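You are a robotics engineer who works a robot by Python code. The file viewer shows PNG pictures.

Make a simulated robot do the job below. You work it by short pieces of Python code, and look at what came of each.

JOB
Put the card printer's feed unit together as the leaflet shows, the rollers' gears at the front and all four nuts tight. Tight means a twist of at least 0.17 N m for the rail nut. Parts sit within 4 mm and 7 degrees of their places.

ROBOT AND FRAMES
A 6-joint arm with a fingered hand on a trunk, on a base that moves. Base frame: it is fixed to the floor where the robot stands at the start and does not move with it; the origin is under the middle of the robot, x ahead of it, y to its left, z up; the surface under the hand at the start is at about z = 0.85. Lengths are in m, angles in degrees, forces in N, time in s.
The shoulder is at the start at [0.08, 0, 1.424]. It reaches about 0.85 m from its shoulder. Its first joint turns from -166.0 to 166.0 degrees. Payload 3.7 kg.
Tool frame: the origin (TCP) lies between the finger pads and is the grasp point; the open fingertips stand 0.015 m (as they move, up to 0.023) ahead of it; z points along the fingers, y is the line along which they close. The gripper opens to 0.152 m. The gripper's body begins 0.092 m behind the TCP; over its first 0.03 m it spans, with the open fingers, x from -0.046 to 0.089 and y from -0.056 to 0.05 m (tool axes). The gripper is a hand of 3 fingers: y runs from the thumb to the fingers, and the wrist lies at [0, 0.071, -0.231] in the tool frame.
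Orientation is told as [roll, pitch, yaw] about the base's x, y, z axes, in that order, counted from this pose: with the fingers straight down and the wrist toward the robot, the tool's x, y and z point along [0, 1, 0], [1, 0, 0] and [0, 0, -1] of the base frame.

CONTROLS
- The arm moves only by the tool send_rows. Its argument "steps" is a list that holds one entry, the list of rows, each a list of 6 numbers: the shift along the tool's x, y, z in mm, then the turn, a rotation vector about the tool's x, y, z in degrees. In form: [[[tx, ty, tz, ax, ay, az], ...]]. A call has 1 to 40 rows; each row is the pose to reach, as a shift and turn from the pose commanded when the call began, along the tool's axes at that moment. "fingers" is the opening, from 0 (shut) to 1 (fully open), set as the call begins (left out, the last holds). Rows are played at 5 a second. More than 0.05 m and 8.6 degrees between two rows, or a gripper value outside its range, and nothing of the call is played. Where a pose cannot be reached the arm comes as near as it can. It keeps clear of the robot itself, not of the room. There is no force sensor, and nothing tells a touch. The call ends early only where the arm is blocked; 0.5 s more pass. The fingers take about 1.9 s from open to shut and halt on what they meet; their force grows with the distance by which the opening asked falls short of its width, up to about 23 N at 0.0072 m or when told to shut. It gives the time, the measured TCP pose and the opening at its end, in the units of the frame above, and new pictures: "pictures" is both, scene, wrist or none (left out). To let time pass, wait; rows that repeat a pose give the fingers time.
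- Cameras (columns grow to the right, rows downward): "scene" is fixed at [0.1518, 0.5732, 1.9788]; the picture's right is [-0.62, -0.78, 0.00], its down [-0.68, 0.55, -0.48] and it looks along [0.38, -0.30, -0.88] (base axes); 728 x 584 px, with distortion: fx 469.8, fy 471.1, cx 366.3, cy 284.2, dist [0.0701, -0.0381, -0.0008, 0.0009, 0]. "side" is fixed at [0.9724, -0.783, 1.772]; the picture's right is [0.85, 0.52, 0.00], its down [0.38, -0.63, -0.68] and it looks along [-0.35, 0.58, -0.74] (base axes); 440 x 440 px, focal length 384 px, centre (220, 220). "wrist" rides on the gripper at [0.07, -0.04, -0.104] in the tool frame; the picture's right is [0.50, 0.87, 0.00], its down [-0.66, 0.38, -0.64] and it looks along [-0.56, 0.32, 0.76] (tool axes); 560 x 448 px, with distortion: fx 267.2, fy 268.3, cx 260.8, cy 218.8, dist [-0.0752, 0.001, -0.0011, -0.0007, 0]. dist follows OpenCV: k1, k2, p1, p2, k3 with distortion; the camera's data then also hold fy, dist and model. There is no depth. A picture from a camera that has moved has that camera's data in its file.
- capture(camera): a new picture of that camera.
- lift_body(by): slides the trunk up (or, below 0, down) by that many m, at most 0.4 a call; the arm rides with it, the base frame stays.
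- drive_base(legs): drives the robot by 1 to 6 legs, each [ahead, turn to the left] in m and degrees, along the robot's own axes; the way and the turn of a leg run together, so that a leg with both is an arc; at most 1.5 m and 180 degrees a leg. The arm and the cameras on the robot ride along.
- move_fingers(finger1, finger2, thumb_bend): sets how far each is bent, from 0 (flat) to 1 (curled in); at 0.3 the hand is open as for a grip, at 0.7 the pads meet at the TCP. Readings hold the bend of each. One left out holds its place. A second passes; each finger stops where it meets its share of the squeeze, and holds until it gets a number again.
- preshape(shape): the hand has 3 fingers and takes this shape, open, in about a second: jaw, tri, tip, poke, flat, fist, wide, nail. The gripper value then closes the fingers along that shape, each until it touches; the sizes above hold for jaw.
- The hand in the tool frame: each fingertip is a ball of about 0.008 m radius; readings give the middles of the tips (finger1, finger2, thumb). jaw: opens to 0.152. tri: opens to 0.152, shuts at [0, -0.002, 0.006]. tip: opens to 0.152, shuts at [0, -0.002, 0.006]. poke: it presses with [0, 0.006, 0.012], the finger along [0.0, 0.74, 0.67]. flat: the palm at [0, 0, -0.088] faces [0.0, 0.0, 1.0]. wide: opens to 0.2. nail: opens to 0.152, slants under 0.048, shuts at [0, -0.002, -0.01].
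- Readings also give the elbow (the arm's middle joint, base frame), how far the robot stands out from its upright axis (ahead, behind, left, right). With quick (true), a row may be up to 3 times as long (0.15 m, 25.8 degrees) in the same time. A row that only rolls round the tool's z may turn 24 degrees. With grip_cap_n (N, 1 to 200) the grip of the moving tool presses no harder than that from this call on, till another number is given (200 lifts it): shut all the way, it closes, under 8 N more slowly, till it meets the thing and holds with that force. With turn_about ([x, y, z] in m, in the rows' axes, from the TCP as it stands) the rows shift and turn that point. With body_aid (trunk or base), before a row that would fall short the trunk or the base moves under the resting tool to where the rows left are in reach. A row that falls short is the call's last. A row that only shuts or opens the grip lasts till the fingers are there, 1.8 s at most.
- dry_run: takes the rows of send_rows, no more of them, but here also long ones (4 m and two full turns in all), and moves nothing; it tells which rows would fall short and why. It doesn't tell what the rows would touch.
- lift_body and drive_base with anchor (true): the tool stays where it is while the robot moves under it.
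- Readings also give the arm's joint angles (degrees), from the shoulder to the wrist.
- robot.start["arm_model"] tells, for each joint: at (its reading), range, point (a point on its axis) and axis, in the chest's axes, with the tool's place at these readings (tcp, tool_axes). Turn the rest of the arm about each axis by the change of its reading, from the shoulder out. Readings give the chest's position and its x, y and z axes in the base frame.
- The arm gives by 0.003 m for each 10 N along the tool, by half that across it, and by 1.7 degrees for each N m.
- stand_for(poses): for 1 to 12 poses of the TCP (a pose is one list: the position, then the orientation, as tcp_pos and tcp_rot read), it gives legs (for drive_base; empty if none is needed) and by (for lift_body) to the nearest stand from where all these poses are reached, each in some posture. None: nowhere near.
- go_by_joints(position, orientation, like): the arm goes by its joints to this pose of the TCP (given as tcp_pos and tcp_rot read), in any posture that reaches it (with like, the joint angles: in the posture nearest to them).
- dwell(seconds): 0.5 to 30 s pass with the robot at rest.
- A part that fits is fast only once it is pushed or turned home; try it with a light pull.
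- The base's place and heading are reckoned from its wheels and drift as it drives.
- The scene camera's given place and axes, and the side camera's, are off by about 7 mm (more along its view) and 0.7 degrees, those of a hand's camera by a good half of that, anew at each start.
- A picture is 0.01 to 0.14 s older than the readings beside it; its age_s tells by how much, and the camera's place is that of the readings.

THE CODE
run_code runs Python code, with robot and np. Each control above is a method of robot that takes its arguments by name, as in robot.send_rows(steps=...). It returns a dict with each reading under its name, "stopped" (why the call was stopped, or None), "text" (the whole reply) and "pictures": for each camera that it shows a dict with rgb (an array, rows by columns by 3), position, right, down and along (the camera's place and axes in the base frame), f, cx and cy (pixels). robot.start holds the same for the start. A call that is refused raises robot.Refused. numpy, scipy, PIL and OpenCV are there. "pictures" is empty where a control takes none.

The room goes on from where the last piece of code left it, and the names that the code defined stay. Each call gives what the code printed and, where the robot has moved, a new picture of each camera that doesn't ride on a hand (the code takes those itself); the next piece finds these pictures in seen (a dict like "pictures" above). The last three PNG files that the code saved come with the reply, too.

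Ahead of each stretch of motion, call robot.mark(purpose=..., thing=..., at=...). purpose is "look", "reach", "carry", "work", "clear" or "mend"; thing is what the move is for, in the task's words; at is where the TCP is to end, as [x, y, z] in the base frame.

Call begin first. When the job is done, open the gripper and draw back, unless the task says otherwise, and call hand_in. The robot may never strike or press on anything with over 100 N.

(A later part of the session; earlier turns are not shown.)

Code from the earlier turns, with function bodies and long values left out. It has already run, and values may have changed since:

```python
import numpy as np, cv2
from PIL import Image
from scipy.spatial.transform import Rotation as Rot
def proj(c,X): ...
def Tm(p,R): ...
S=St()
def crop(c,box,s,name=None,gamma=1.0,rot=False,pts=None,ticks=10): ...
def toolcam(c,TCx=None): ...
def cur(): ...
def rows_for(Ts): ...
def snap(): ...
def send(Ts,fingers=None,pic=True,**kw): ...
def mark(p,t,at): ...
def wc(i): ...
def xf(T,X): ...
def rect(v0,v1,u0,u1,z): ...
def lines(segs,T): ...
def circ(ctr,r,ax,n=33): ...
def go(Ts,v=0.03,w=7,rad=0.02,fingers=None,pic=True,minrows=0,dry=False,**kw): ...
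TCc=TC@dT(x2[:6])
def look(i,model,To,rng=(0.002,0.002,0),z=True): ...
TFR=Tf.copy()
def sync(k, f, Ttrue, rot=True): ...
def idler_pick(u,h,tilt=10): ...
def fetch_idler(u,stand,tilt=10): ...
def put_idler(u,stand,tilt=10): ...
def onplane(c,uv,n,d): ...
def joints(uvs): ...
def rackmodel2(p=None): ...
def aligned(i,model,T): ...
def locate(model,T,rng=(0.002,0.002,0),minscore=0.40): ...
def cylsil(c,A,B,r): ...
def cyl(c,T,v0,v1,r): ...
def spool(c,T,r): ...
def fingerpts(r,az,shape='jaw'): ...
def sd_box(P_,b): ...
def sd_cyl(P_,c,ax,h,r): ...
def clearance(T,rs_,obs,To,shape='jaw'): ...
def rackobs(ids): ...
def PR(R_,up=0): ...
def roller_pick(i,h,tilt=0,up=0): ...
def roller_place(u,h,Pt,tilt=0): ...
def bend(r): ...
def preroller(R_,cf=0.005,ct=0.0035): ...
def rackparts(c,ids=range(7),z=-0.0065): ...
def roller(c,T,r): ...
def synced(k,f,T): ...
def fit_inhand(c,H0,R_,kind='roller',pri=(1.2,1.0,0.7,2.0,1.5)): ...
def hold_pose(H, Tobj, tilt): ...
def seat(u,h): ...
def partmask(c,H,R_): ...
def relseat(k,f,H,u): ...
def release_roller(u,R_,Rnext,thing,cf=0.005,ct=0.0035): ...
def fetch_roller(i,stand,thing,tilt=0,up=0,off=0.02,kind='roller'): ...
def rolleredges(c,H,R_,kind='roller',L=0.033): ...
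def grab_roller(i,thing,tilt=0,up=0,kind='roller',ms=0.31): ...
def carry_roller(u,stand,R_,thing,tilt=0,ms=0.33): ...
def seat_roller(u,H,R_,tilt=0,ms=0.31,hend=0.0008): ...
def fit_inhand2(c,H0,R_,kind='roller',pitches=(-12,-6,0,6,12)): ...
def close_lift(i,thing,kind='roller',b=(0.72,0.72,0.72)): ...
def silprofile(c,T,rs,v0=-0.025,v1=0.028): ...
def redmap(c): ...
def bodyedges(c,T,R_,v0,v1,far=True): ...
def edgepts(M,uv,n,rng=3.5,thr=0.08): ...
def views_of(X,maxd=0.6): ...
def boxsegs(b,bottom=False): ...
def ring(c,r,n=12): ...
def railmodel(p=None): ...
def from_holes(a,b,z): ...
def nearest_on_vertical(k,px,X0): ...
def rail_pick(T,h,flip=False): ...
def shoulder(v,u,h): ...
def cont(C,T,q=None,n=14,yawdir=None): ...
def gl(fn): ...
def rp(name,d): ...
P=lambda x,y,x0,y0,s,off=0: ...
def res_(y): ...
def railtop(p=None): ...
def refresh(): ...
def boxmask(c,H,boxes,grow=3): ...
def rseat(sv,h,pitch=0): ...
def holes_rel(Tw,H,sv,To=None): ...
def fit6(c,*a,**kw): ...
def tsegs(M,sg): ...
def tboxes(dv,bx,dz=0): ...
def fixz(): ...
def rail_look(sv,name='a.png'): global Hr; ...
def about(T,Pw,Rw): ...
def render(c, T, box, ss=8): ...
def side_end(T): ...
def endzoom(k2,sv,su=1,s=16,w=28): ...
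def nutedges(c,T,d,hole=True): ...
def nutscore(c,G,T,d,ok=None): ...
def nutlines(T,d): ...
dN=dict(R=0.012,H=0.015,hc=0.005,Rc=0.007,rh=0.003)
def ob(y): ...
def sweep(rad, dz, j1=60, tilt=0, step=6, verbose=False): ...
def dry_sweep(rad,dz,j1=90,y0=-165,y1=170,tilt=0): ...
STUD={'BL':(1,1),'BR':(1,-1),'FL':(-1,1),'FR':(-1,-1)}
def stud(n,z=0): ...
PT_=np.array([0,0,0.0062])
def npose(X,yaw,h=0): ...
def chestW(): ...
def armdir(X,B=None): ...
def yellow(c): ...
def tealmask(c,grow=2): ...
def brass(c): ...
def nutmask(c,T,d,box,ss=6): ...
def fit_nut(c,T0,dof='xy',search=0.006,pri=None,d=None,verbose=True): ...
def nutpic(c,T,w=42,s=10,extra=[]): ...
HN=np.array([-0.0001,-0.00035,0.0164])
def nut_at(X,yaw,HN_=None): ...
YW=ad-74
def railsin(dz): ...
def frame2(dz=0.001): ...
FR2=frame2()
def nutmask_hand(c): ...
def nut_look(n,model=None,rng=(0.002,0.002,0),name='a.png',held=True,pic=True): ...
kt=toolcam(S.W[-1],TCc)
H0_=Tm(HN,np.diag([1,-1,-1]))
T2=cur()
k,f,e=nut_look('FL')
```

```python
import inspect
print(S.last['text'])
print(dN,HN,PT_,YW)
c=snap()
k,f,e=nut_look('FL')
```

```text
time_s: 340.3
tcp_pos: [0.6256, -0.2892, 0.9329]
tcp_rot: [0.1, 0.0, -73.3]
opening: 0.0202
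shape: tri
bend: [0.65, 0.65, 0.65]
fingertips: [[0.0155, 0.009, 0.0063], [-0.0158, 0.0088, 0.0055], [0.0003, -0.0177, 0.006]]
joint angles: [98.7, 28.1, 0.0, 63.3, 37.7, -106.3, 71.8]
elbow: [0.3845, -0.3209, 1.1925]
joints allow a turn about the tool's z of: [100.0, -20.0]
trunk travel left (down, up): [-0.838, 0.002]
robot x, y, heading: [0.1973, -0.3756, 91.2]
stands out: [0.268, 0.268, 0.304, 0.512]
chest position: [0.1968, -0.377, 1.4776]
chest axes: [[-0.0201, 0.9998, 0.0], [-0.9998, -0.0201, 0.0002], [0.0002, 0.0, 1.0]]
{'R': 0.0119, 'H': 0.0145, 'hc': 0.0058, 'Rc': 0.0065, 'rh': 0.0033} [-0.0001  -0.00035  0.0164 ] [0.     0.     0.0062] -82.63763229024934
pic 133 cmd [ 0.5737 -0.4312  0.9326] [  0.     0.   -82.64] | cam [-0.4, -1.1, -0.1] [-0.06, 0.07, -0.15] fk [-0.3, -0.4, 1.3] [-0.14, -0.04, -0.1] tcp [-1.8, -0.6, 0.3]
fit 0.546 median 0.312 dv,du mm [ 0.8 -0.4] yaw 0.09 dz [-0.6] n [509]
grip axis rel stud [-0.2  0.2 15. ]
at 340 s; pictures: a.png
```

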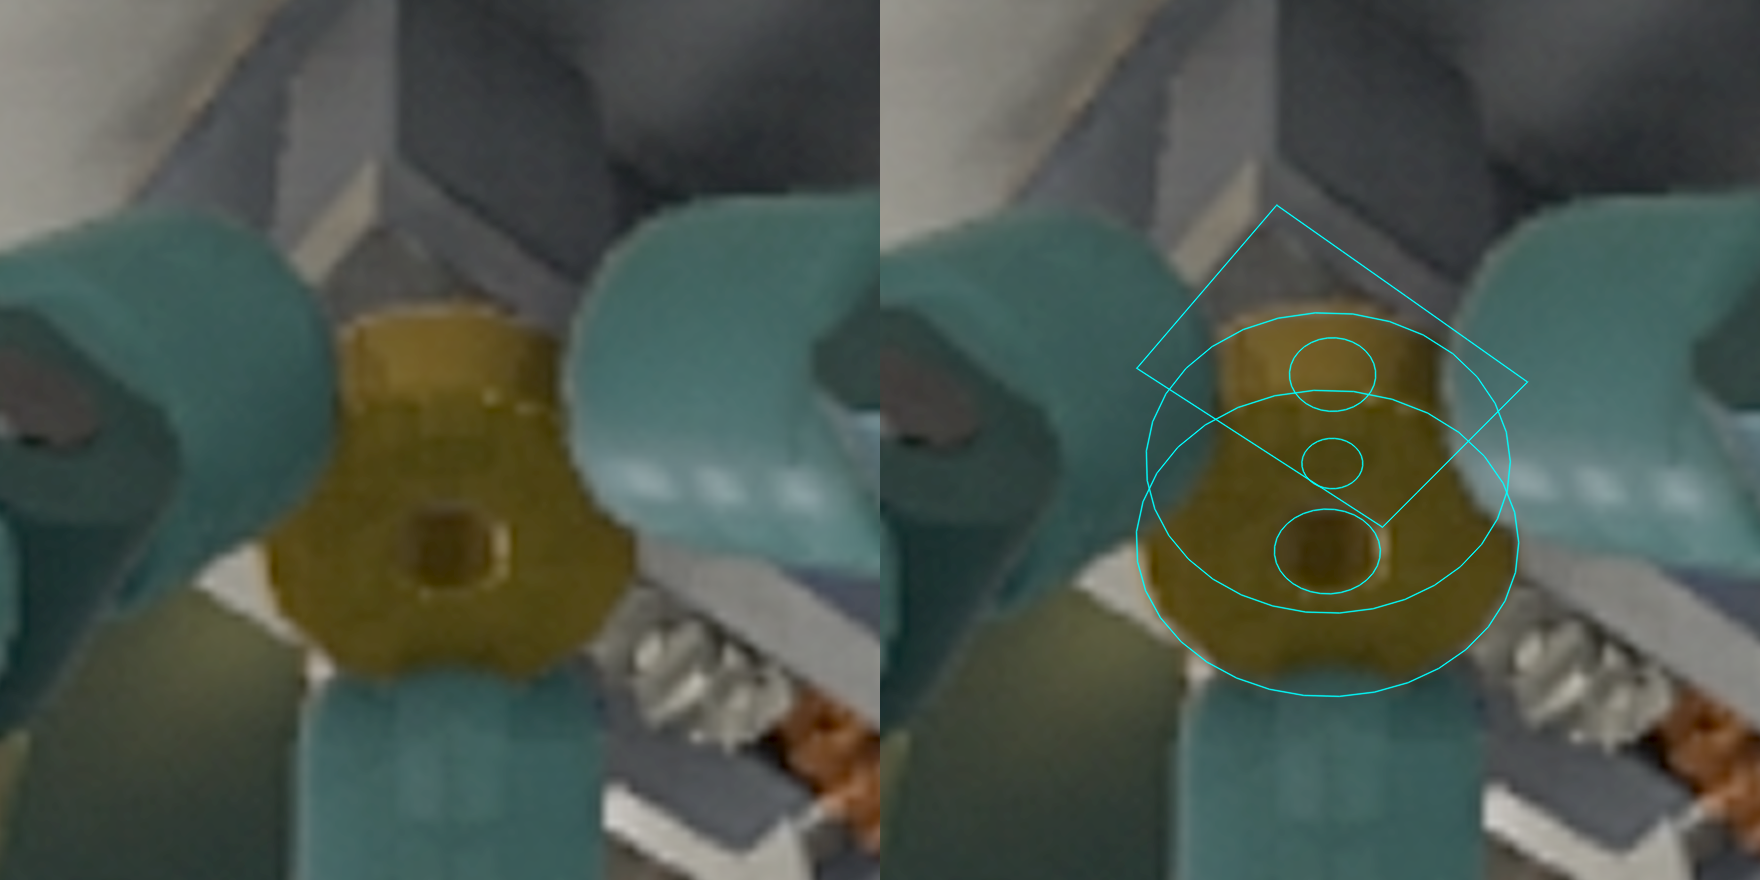

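```python
T=cur(); T[2,3]-=0.0025
mark('carry','rail nut',T[:3,3])
c=go([T],v=0.002)
k,f,e=nut_look('FL')
print(S.last['fingertips'])
```

```text
ik worst 0.0000 min [  99.   28.   62.   37. -106.   71.] max [  99.   28.   63.   38. -106.   72.] end [  99.   28.   62.   37. -106.   71.]
t 341.4 stop None open 0.0207 bend [0.66, 0.65, 0.65] q [98.8, 28.1, 0.0, 63.0, 37.6, -106.0, 71.5] trunk [-0.838, 0.002]
pic 134 cmd [ 0.5737 -0.4312  0.9301] [  0.     0.   -82.64] | cam [1.0, -0.2, 1.7] [-0.1, 0.11, -0.17] fk [-1.2, -0.6, 2.4] [-0.25, -0.0, -0.15] tcp [0.1, -1.7, 2.0]
fit 0.547 median 0.294 dv,du mm [ 0.4 -0.4] yaw 0.04 dz [-0.8] n [500]
grip axis rel stud [ 0.   0.3 13.6]
[[0.0155, 0.009, 0.0063], [-0.0161, 0.0084, 0.0043], [0.0003, -0.0177, 0.006]]
at 341 s; pictures: scene, side, a.png
```

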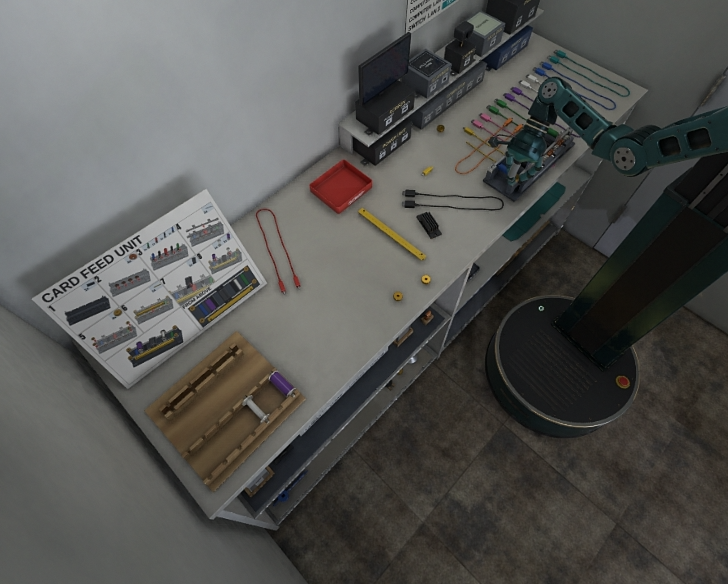

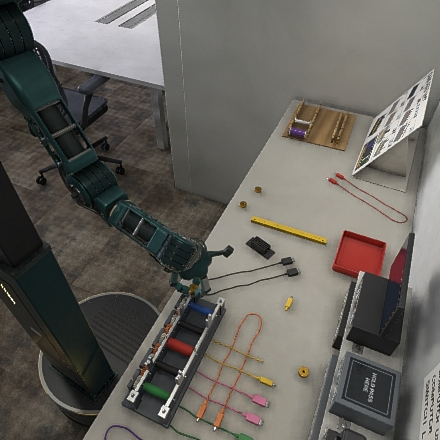

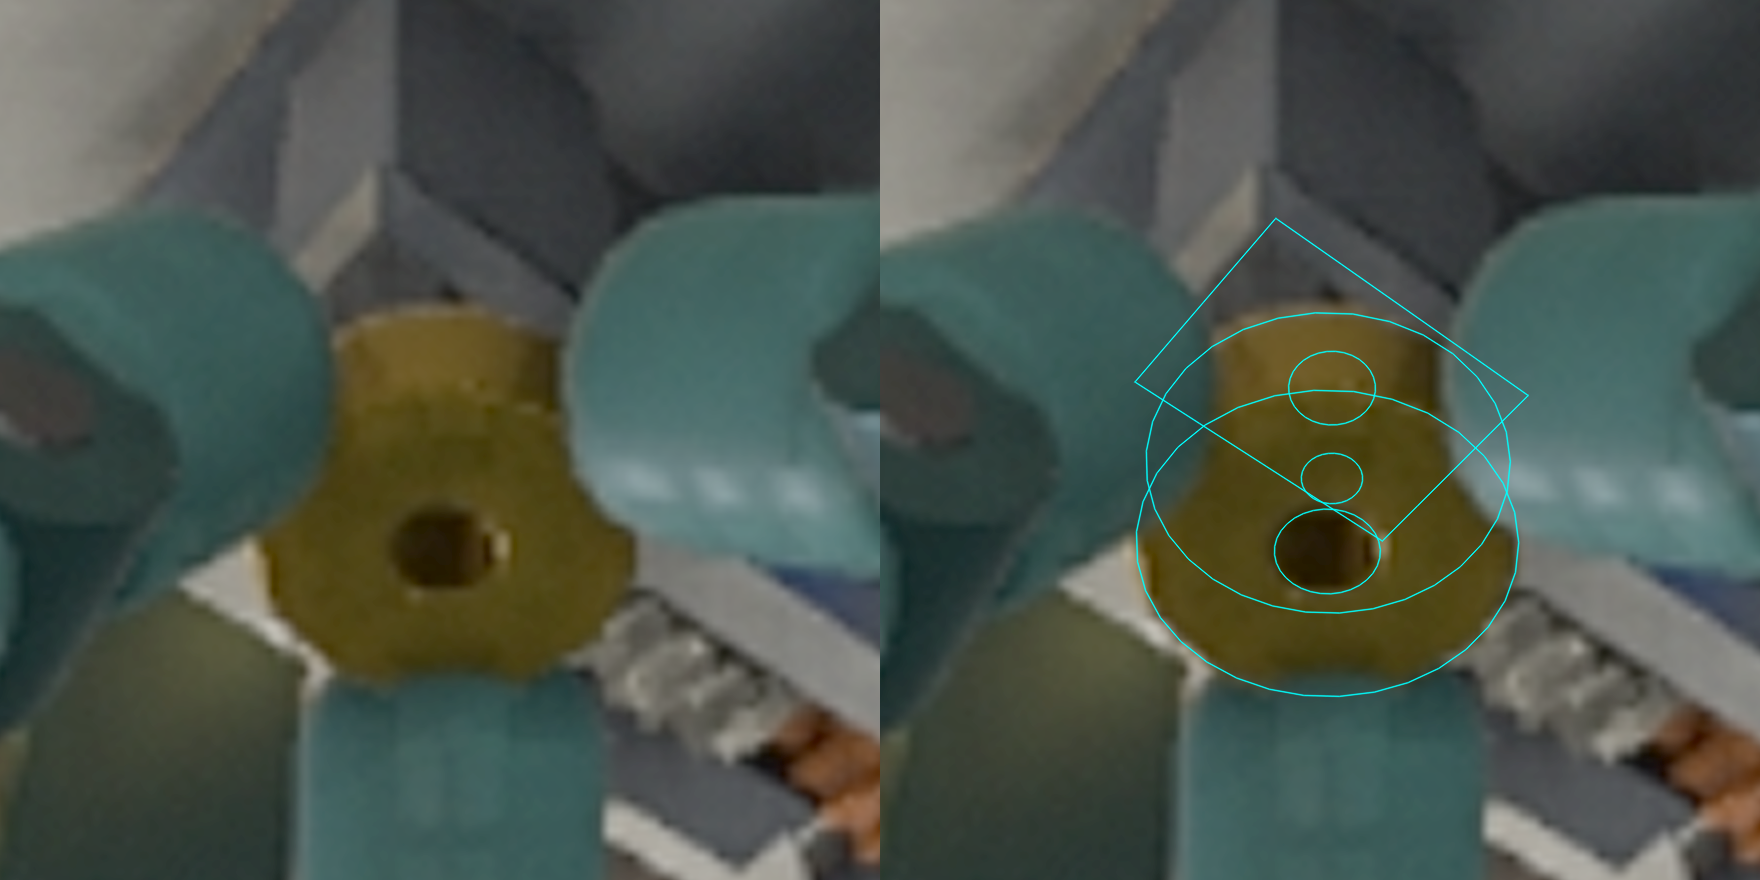

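```python
def rollrows(deg,w=8.0,dz=0.0,ease=True):
    n=max(1,int(np.ceil(abs(deg)/w+(1 if ease else 0)))); wt=np.ones(n)
    if ease and n>2: wt[0]=wt[-1]=0.5
    s=np.cumsum(wt)/wt.sum(); T0=cur()
    return [T0@Tm([0,0,dz*x],Rot.from_euler('z',deg*x,degrees=True).as_matrix()) for x in s]
R=rollrows(92,8,0.0)
print(robot.dry_run(steps=[rows_for(R)])['text'])
mark('work','rail nut',R[-1][:3,3])
c=send(R)
k,f,e=nut_look('FL')
print(S.last['fingertips'],S.last["joints allow a turn about the tool's z of"])
```

```text
every row is in reach
fingertips at the last pose, as now bent (base frame): [[0.62, -0.305, 0.925], [0.612, -0.275, 0.926], [0.642, -0.284, 0.925]]
t 344.5 stop None open 0.0212 bend [0.65, 0.65, 0.65] q [92.7, 10.5, 0.0, 90.1, 11.6, -61.7, 162.1] trunk [-0.838, 0.002]
pic 135 cmd [ 0.5737 -0.4312  0.9301] [   0.      0.   -174.64] | cam [-0.6, 0.4, 2.0] [-0.46, 0.02, -0.39] fk [-0.6, -0.6, 2.1] [-0.51, -0.01, -0.35] tcp [-0.2, -1.2, 1.6]
fit 0.514 median 0.225 dv,du mm [0.2 0.5] yaw -0.17 dz [1.1] n [295]
grip axis rel stud [ 0.3 -1.1 11.8]
[[0.0155, 0.009, 0.0063], [-0.0161, 0.0084, 0.0043], [0.0003, -0.0177, 0.006]] [0.0, -120.0]
at 344 s; pictures: scene, side, a.png
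```

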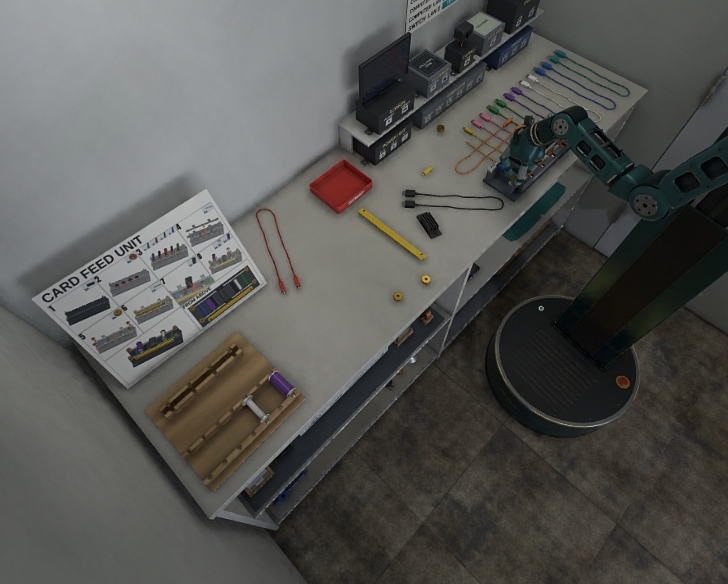

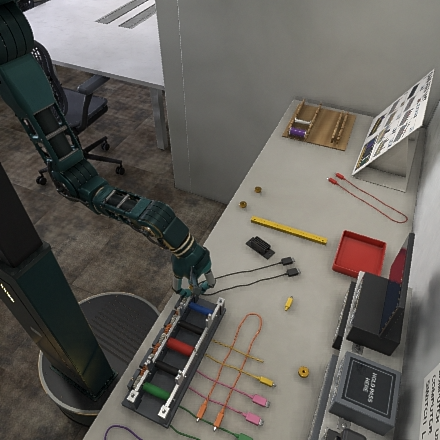

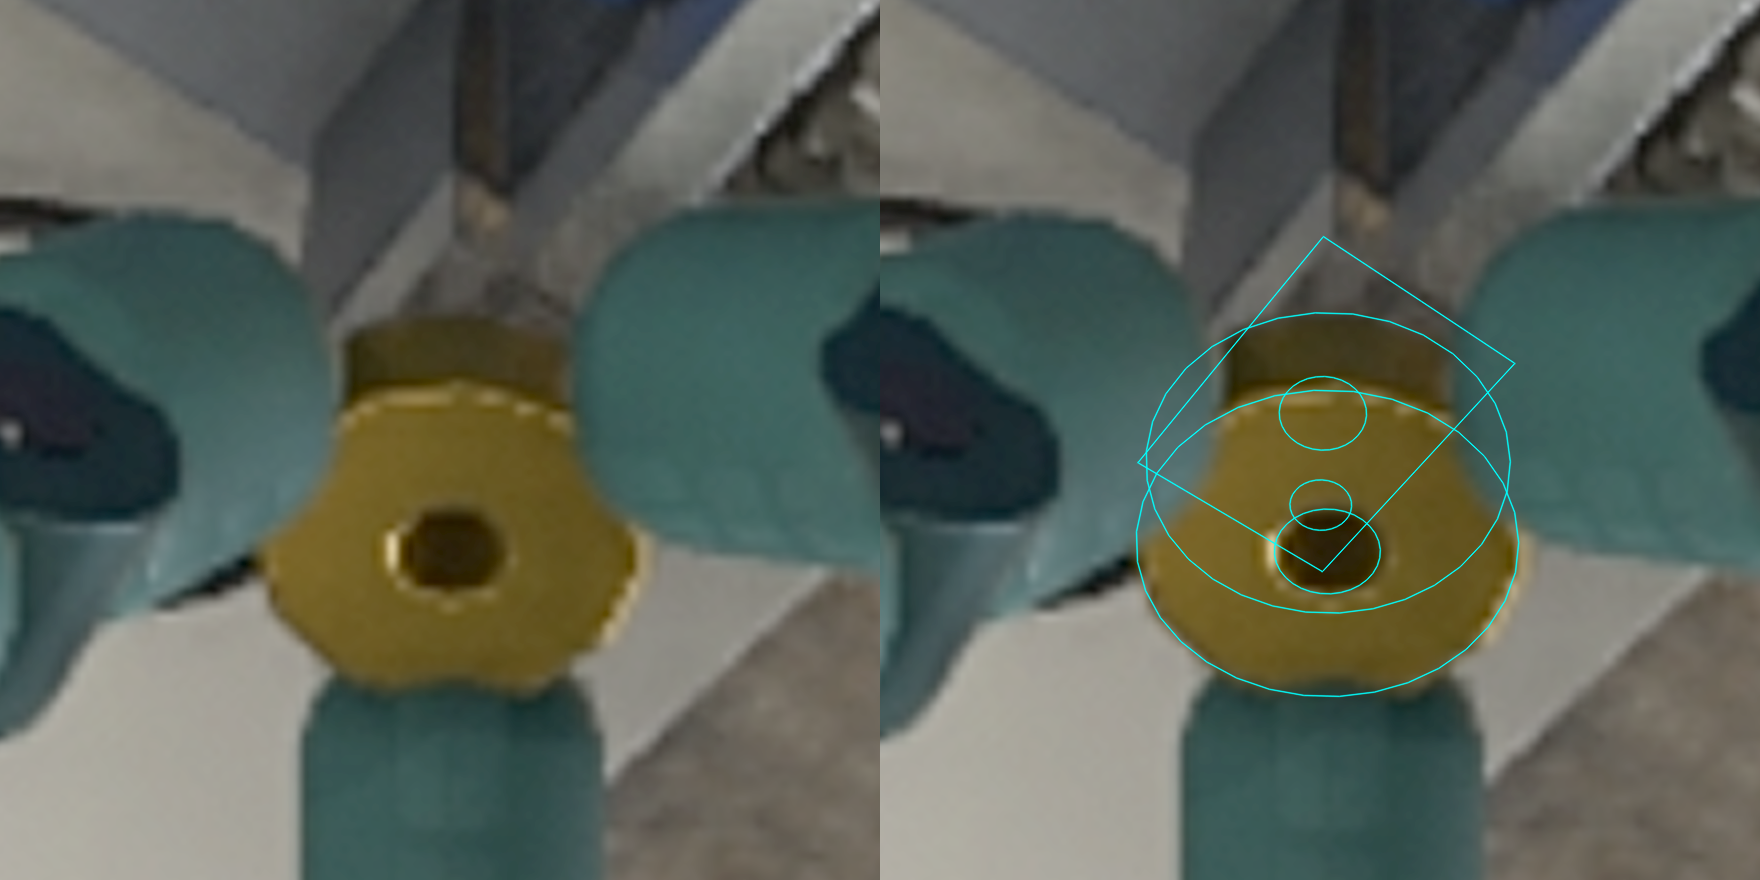

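```python
def hold(): return [cur()]
R=hold()+rollrows(-113,12)
print(robot.dry_run(steps=[rows_for(R)])['text'])
c=send(R,fingers=0.2)
def nut_state(n,name='a.png',z0=0.012):
    c=S.W[-1]; Ts=Tm(stud(n),TFR[:3,:3])
    k=wc(-1)
    boxmask(c,np.linalg.inv(k['Tw'])@Ts@Tm([0,0,z0],np.eye(3)),[(-0.0125,0.0125,-0.0125,0.0125,0.004,0.016),(-0.007,0.007,-0.007,0.007,-0.002,0.005)],2)
    k,f=look(-1,FR2,TFR,(0.002,0.002,0)); k2=synced(k,f,TFR)
    T0=Ts@Tm([0,0,z0],np.eye(3))
    Tn=fit_nut(k2,T0,'xyz',search=0,pri=[0.5,0.5,4,5,5])
    Tz=fit_nut(k2,T0,'z',search=0,pri=[0.5,0.5,4,5,5])
    Ti=np.linalg.inv(Ts)
    print('nut rel stud',np.round(xf(Ti,Tn[:3,3])*1e3,2),'z only',round(xf(Ti,Tz[:3,3])[2]*1e3,2),'grip axis',np.round(xf(Ti,xf(k2['Tw'],HN))*1e3,1))
    if name: Image.fromarray(nutpic(k2,Tz,extra=lines(rect(-0.008,0.008,-0.011,0.011,0.0093),Ts))).save(name)
    return k2,Tn,Tz
k2,Tn,Tz=nut_state('FL')
```

```text
every row is in reach
fingertips at the last pose, as now bent (base frame): [[0.643, -0.286, 0.925], [0.618, -0.305, 0.926], [0.615, -0.274, 0.925]]
t 348.1 stop None open 0.0313 bend [0.62, 0.62, 0.62] q [96.9, 33.0, 0.0, 54.1, 30.5, -113.6, 52.5] trunk [-0.838, 0.002]
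pic 136 cmd [ 0.5737 -0.4312  0.9301] [  0.     0.   -61.64] | cam [0.1, 0.9, 0.8] [-0.0, 0.33, -0.28] fk [-0.8, 0.5, 1.4] [-0.06, 0.21, -0.22] tcp [1.0, 0.0, 0.5]
fit 0.461 median 0.279 dv,du mm [0.1 0.8] yaw -0.21 dz [1.1] n [332]
nut xyz [-0.14 -0.07  0.68] sil 30.2 edge 0.458
nut z [0.88] sil 32.1 edge 0.46
nut rel stud [-0.14 -0.07 12.68] z only 12.88 grip axis [-1.  -1.2 11.2]
at 348 s; pictures: scene, side, a.png
```

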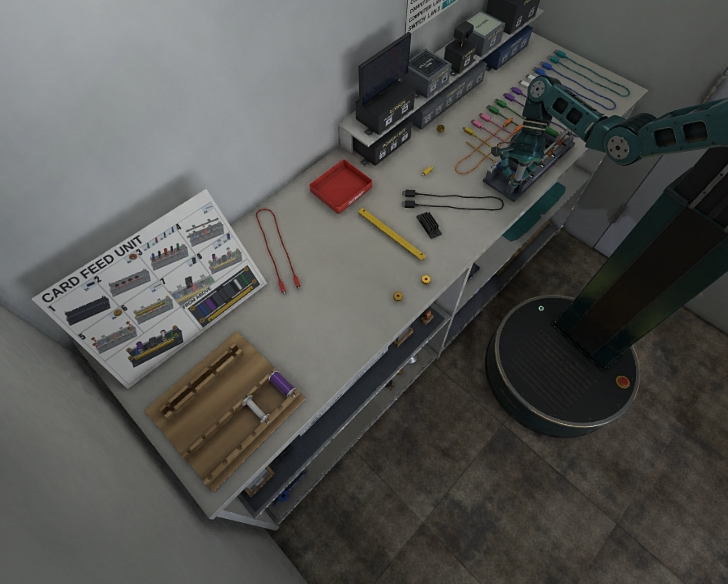

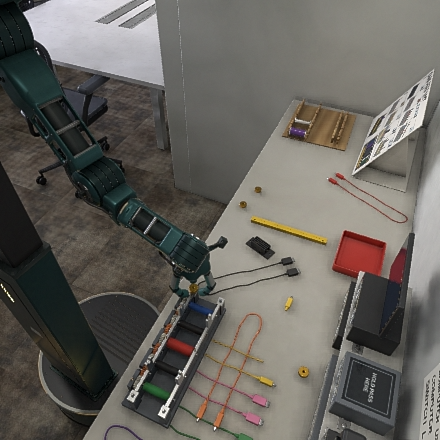

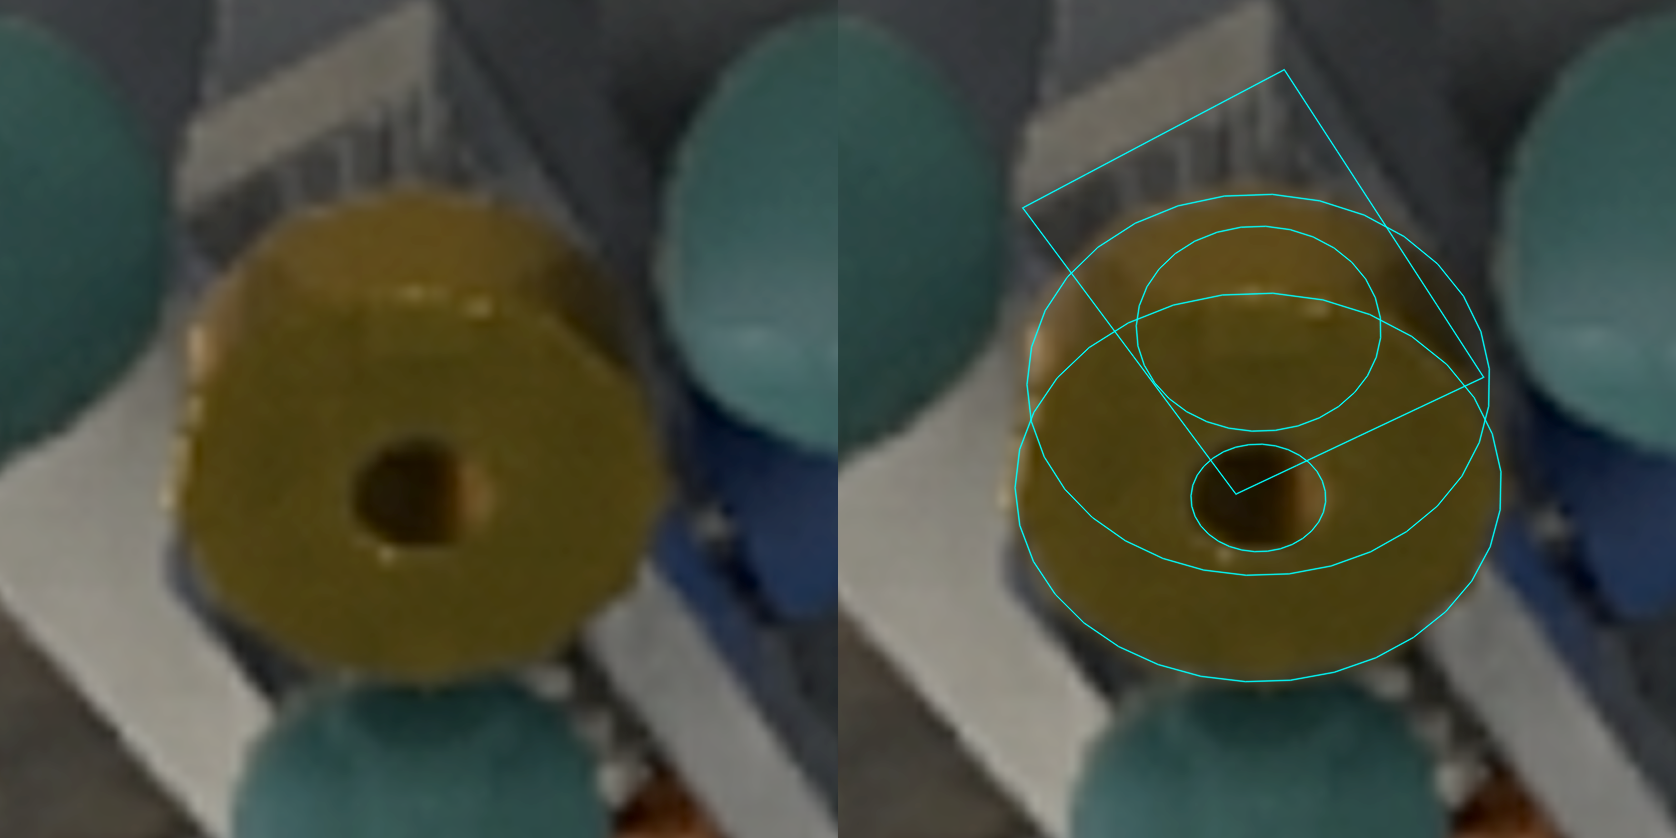

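```python
def stroke(deg=113,cap=14,dz=0.0,w=12,back=True,wb=16):
    c=send(hold()+rollrows(deg,w,dz),fingers=0,grip_cap_n=cap); print('   tips',S.last['fingertips'])
    if back: send(hold()+rollrows(-deg,wb),fingers=0.2)
stroke(113,14,0.0)
k2,Tn,Tz=nut_state('FL')
box=(205,135,315,245)
Image.fromarray(np.hstack([crop(S.W[-4],box,8,None,1.5),crop(S.W[-2],box,8,None,1.5)])).save('b.png')
```

```text
t 351.8 stop None open 0.0203 bend [0.66, 0.65, 0.65] q [92.8, 10.7, 0.0, 89.6, 11.7, -61.7, 162.1] trunk [-0.838, 0.002]
pic 137 cmd [ 0.5737 -0.4312  0.9301] [   0.      0.   -174.64] | cam [-0.6, -0.8, -0.8] [-0.11, -0.11, -0.4] fk [-0.9, -0.7, 0.8] [-0.22, -0.12, -0.43] tcp [-0.0, -1.2, 1.0]
   tips [[0.0156, 0.0091, 0.0064], [-0.0156, 0.0094, 0.006], [0.0002, -0.0171, 0.0056]]
t 355.3 stop None open 0.0304 bend [0.62, 0.62, 0.63] q [96.9, 33.2, 0.0, 53.9, 30.6, -113.7, 52.4] trunk [-0.838, 0.002]
pic 138 cmd [ 0.5737 -0.4312  0.9301] [  0.     0.   -61.64] | cam [0.2, 0.3, -0.5] [-0.06, 0.14, -0.15] fk [-0.4, -0.2, 2.3] [-0.04, 0.06, -0.1] tcp [0.0, 0.0, 1.2]
fit 0.464 median 0.27 dv,du mm [0.1 0.2] yaw -0.23 dz [0.6] n [343]
nut xyz [-0.15 -0.28 -0.28] sil 37.4 edge 0.456
nut z [0.24] sil 39.1 edge 0.452
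nut rel stud [-0.15 -0.28 11.72] z only 12.24 grip axis [-0.6 -0.4 11.4]
at 355 s; pictures: scene, side, a.png, b.png
```

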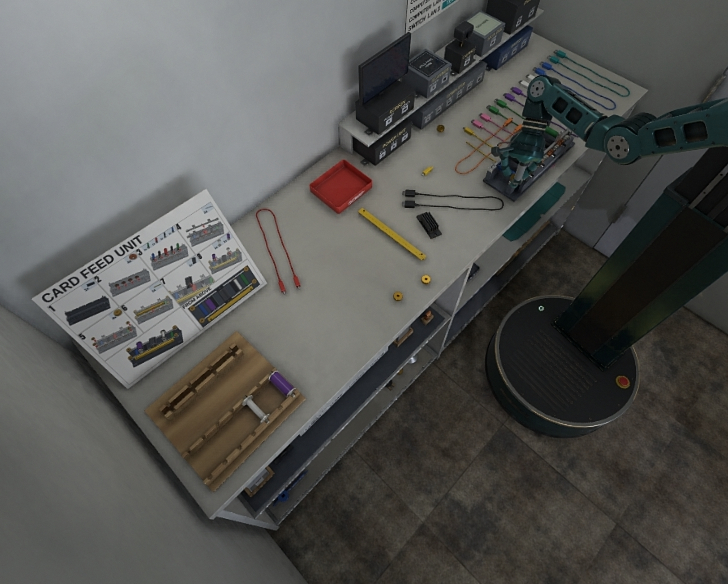

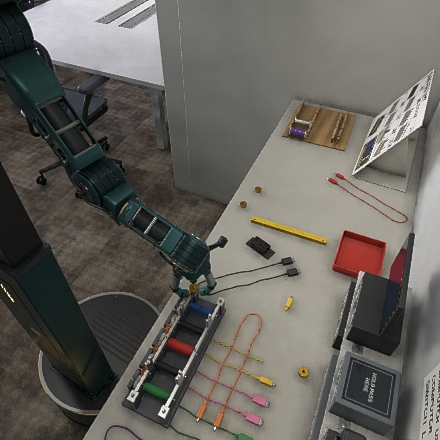

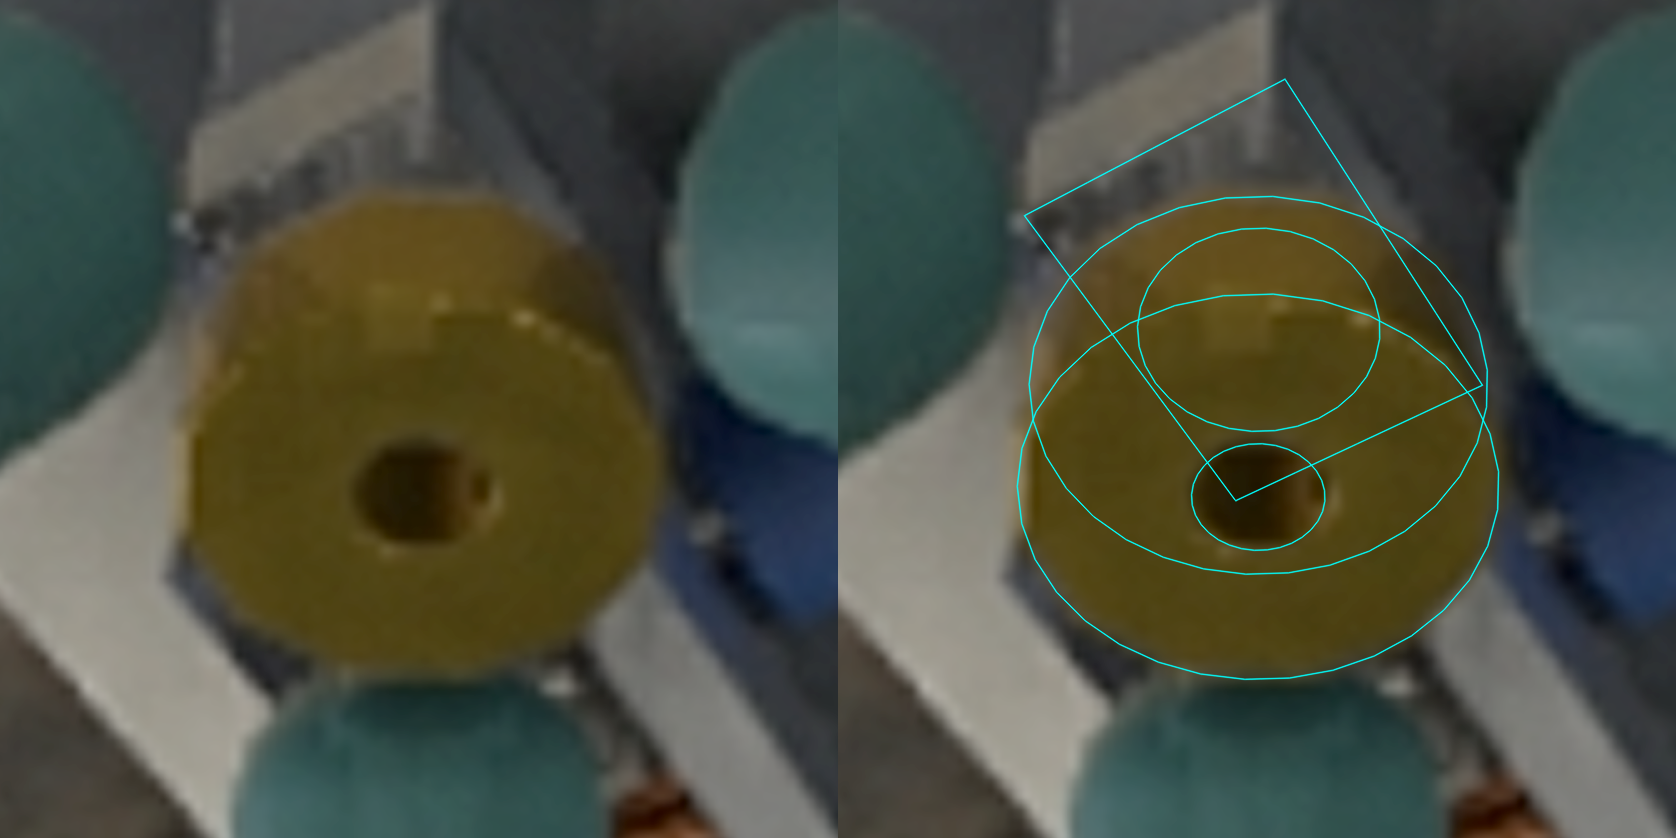

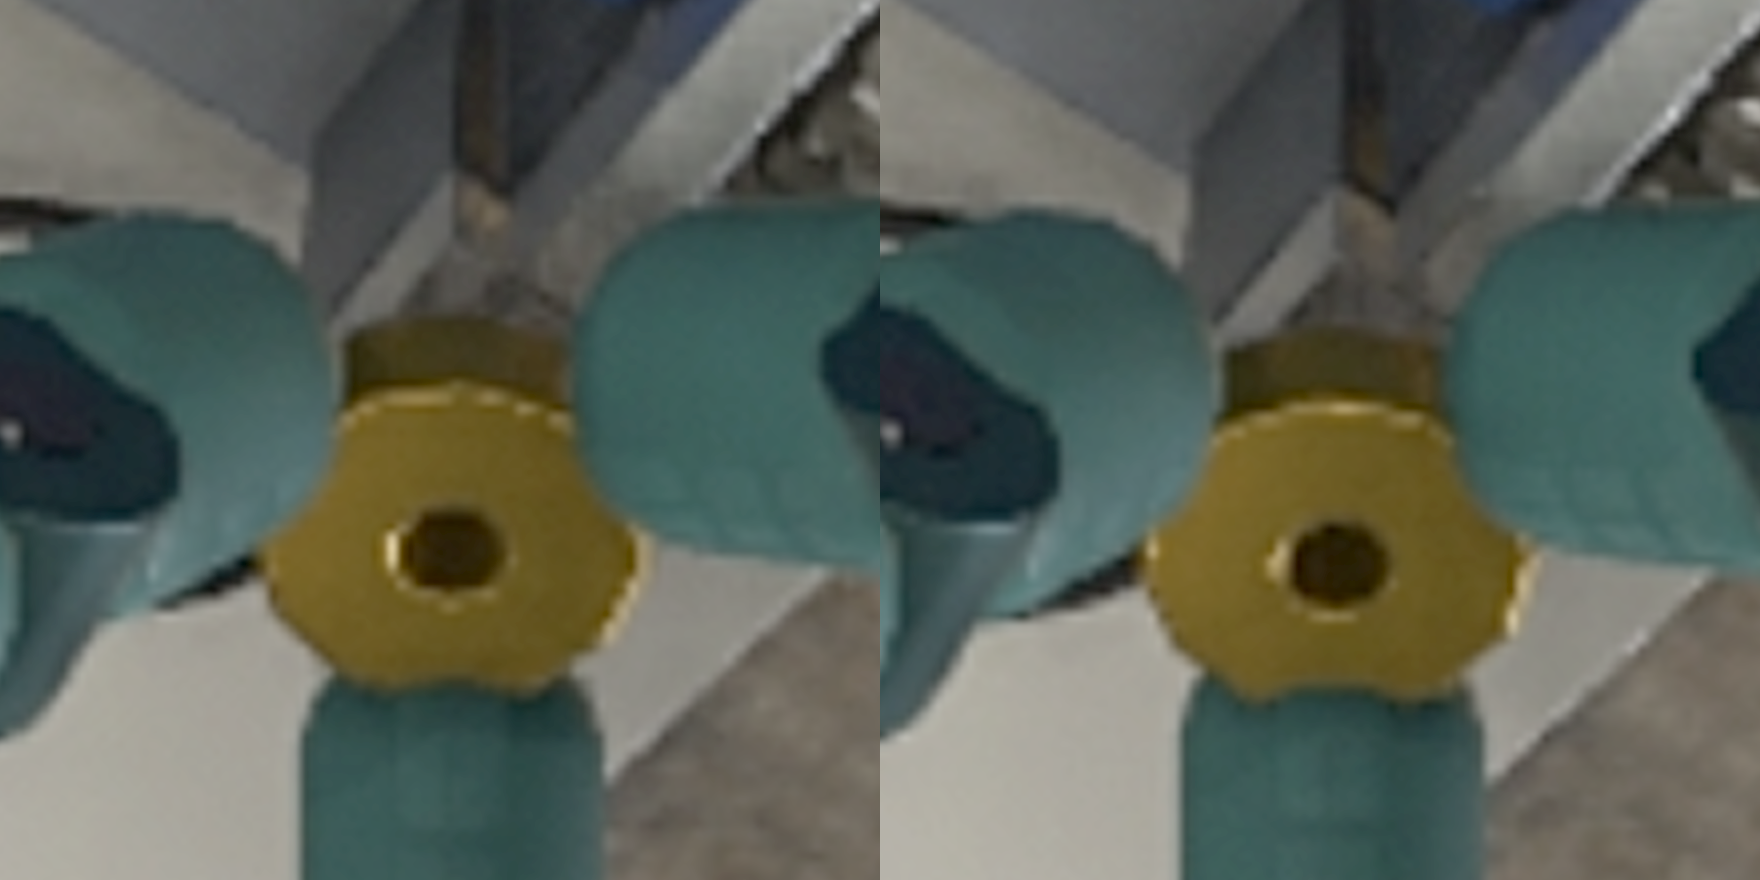

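```python
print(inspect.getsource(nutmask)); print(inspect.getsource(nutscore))
def polymask(c,T,ph,box,Rv=0.0122,ss=6,N=12):
    x0,y0,x1,y1=box; m=np.zeros(((y1-y0)*ss,(x1-x0)*ss),np.uint8)
    a=np.radians(ph+np.arange(N)*360/N); P_=np.vstack([np.c_[Rv*np.cos(a),Rv*np.sin(a),np.full(N,z)] for z in (dN['hc'],dN['H'])])
    uv=(proj(c,xf(T,P_))-[x0-0.5,y0-0.5])*ss-0.5
    cv2.fillConvexPoly(m,cv2.convexHull(np.round(uv*16).astype(np.int32)),255,cv2.LINE_8,4)
    return cv2.resize(m,(x1-x0,y1-y0),interpolation=cv2.INTER_AREA)/255.
def radial_profile(c,T,z,angs):
    # sub-pixel radius of the brass boundary in the plane z of the nut
    B_=brass(c); rs=np.arange(0.0095,0.0145,0.0001); out=[]
    from scipy.ndimage import map_coordinates
    W=tealmask(c,2)
    for a in np.radians(angs):
        uv=proj(c,xf(T,np.c_[rs*np.cos(a),rs*np.sin(a),np.full(len(rs),z)]))
        p=map_coordinates(B_,[uv[:,1],uv[:,0]],order=1); w=map_coordinates(W.astype(float),[uv[:,1],uv[:,0]],order=0)
        if w.any() or p[:5].mean()<0.7 or p[-5:].mean()>0.3: out.append(np.nan); continue
        lo,hi=p[-5:].mean(),p[:5].mean(); out.append(rs[0]+np.clip((p-lo)/(hi-lo),0,1).sum()*0.0001)
    return np.array(out)
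def phase(c,T,N=12,ret=False):
    d=xf(np.linalg.inv(T),c['position']); a0=np.degrees(np.arctan2(d[1],d[0]))
    A1=a0+np.arange(-75,76,2.); A2=a0+180+np.arange(-85,86,2.)
    res=[];dat=[]
    for A,z in ((A1,dN['hc']),(A2,dN['H'])):
        r=radial_profile(c,T,z,A); ok=np.isfinite(r); a=np.radians(A[ok]); r=r[ok]; dat.append((A[ok],r))
        if ok.sum()<20: res.append(0j); continue
        M=np.c_[np.ones(len(a)),np.cos(a),np.sin(a),np.cos(2*a),np.sin(2*a),np.cos(N*a),np.sin(N*a)]
        co=np.linalg.lstsq(M,r,rcond=None)[0]; res.append((co[-2]+1j*co[-1])*ok.sum())
    n=sum(len(x[0]) for x in dat); z=sum(res)/max(n,1)
    ph=np.degrees(np.angle(z))/N%(360/N)
    print('N',N,'phase %.1f amp %.3f mm'%(ph,abs(z)*1e3),[round(np.degrees(np.angle(x))/N%(360/N),1) for x in res],n)
    return (ph,dat) if ret else ph
import matplotlib
KK={}
for i,z in ((136,0.01288),(138,0.01224)):
    k,f=look(i,FR2,TFR); kk=synced(k,f,TFR); T=fit_nut(kk,Tm(stud('FL',z),TFR[:3,:3]),'xy',search=0); KK[i]=(kk,T)
    for N in (8,10,12,14,16): phase(kk,T,N)
```

```text
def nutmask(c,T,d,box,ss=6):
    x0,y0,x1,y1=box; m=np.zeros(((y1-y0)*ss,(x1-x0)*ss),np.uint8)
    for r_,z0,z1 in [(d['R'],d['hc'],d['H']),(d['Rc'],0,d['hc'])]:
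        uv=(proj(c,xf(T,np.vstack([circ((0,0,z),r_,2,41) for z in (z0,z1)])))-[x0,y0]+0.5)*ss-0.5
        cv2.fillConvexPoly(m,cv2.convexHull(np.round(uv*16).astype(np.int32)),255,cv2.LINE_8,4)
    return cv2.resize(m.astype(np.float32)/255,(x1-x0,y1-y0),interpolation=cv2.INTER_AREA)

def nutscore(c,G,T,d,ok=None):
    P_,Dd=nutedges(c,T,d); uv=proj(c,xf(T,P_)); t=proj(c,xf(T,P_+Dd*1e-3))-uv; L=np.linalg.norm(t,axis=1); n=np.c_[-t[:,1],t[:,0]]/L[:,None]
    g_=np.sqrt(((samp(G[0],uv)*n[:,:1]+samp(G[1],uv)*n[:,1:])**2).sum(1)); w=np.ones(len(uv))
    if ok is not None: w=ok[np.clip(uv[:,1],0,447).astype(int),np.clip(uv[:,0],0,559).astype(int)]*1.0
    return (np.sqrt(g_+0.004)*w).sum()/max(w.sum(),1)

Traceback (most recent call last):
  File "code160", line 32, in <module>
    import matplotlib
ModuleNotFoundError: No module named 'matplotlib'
at 355 s; pictures: none, as the robot has not moved
```

```python
KK={}
for i,z in ((136,0.01288),(138,0.01224)):
    k,f=look(i,FR2,TFR); kk=synced(k,f,TFR); T=fit_nut(kk,Tm(stud('FL',z),TFR[:3,:3]),'xy',search=0); KK[i]=(kk,T)
    for N in (8,10,12,14,16): phase(kk,T,N)
```

```text
fit 0.461 median 0.279 dv,du mm [0.1 0.8] yaw -0.21 dz [1.1] n [332]
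nut xy [-0.09  0.01] sil 38.3 edge 0.457
N 8 phase 0.7 amp 0.102 mm [np.float64(10.9), np.float64(43.6)] 104
N 10 phase 21.5 amp 0.077 mm [np.float64(24.9), np.float64(19.0)] 104
N 12 phase 4.1 amp 0.146 mm [np.float64(1.6), np.float64(5.5)] 104
N 14 phase 18.7 amp 0.048 mm [np.float64(10.1), np.float64(20.5)] 104
N 16 phase 9.1 amp 0.072 mm [np.float64(12.0), np.float64(8.6)] 104
fit 0.464 median 0.27 dv,du mm [0.1 0.2] yaw -0.23 dz [0.6] n [343]
nut xy [-0.03 -0.07] sil 46.8 edge 0.452
N 8 phase 4.2 amp 0.064 mm [np.float64(42.5), np.float64(4.6)] 109
N 10 phase 10.9 amp 0.030 mm [np.float64(4.1), np.float64(19.5)] 109
N 12 phase 10.9 amp 0.210 mm [np.float64(11.2), np.float64(10.6)] 109
N 14 phase 14.4 amp 0.070 mm [np.float64(15.6), np.float64(10.9)] 109
N 16 phase 10.8 amp 0.066 mm [np.float64(12.8), np.float64(10.3)] 109
at 355 s; pictures: none, as the robot has not moved
```

```python
def nut_meas(n,z0,name=None):
    k2,Tn,Tz=nut_state(n,name,z0); T=fit_nut(k2,Tz,'xy',search=0,verbose=False); ph=phase(k2,T)
    return xf(np.linalg.inv(TFR),Tz[:3,3])[2],ph
stroke(113,200,0.0004)
z,ph=nut_meas('FL',0.0116,'a.png')
```

```text
t 358.7 stop None open 0.0209 bend [0.66, 0.65, 0.65] q [92.8, 10.5, 0.0, 89.8, 12.0, -61.7, 161.5] trunk [-0.838, 0.002]
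pic 139 cmd [ 0.5737 -0.4312  0.9297] [   0.      0.   -174.64] | cam [-0.2, -0.0, 1.3] [-0.21, -0.1, 0.0] fk [-0.6, 0.2, 0.9] [-0.32, -0.04, 0.08] tcp [-1.7, -1.3, -1.0]
   tips [[0.015, 0.0079, 0.005], [-0.0143, 0.0083, 0.0048], [-0.0004, -0.017, 0.0059]]
t 361.9 stop None open 0.0309 bend [0.62, 0.62, 0.62] q [96.9, 33.1, 0.0, 53.8, 30.4, -113.5, 52.4] trunk [-0.838, 0.002]
pic 140 cmd [ 0.5737 -0.4312  0.9297] [  0.     0.   -61.64] | cam [-1.0, 1.0, 0.3] [0.08, 0.44, -0.13] fk [-1.1, 0.5, 1.2] [0.01, 0.26, -0.19] tcp [-1.7, -1.4, -0.7]
fit 0.465 median 0.288 dv,du mm [-0.1  0.3] yaw -0.23 dz [1.] n [346]
nut xyz [-0.07 -0.09  0.53] sil 34.7 edge 0.451
nut z [0.68] sil 35.3 edge 0.451
nut rel stud [-0.07 -0.09 12.13] z only 12.28 grip axis [-0.9 -1.2 10.6]
N 12 phase 16.6 amp 0.141 mm [np.float64(17.2), np.float64(15.5)] 106
at 362 s; pictures: scene, side, a.png
```

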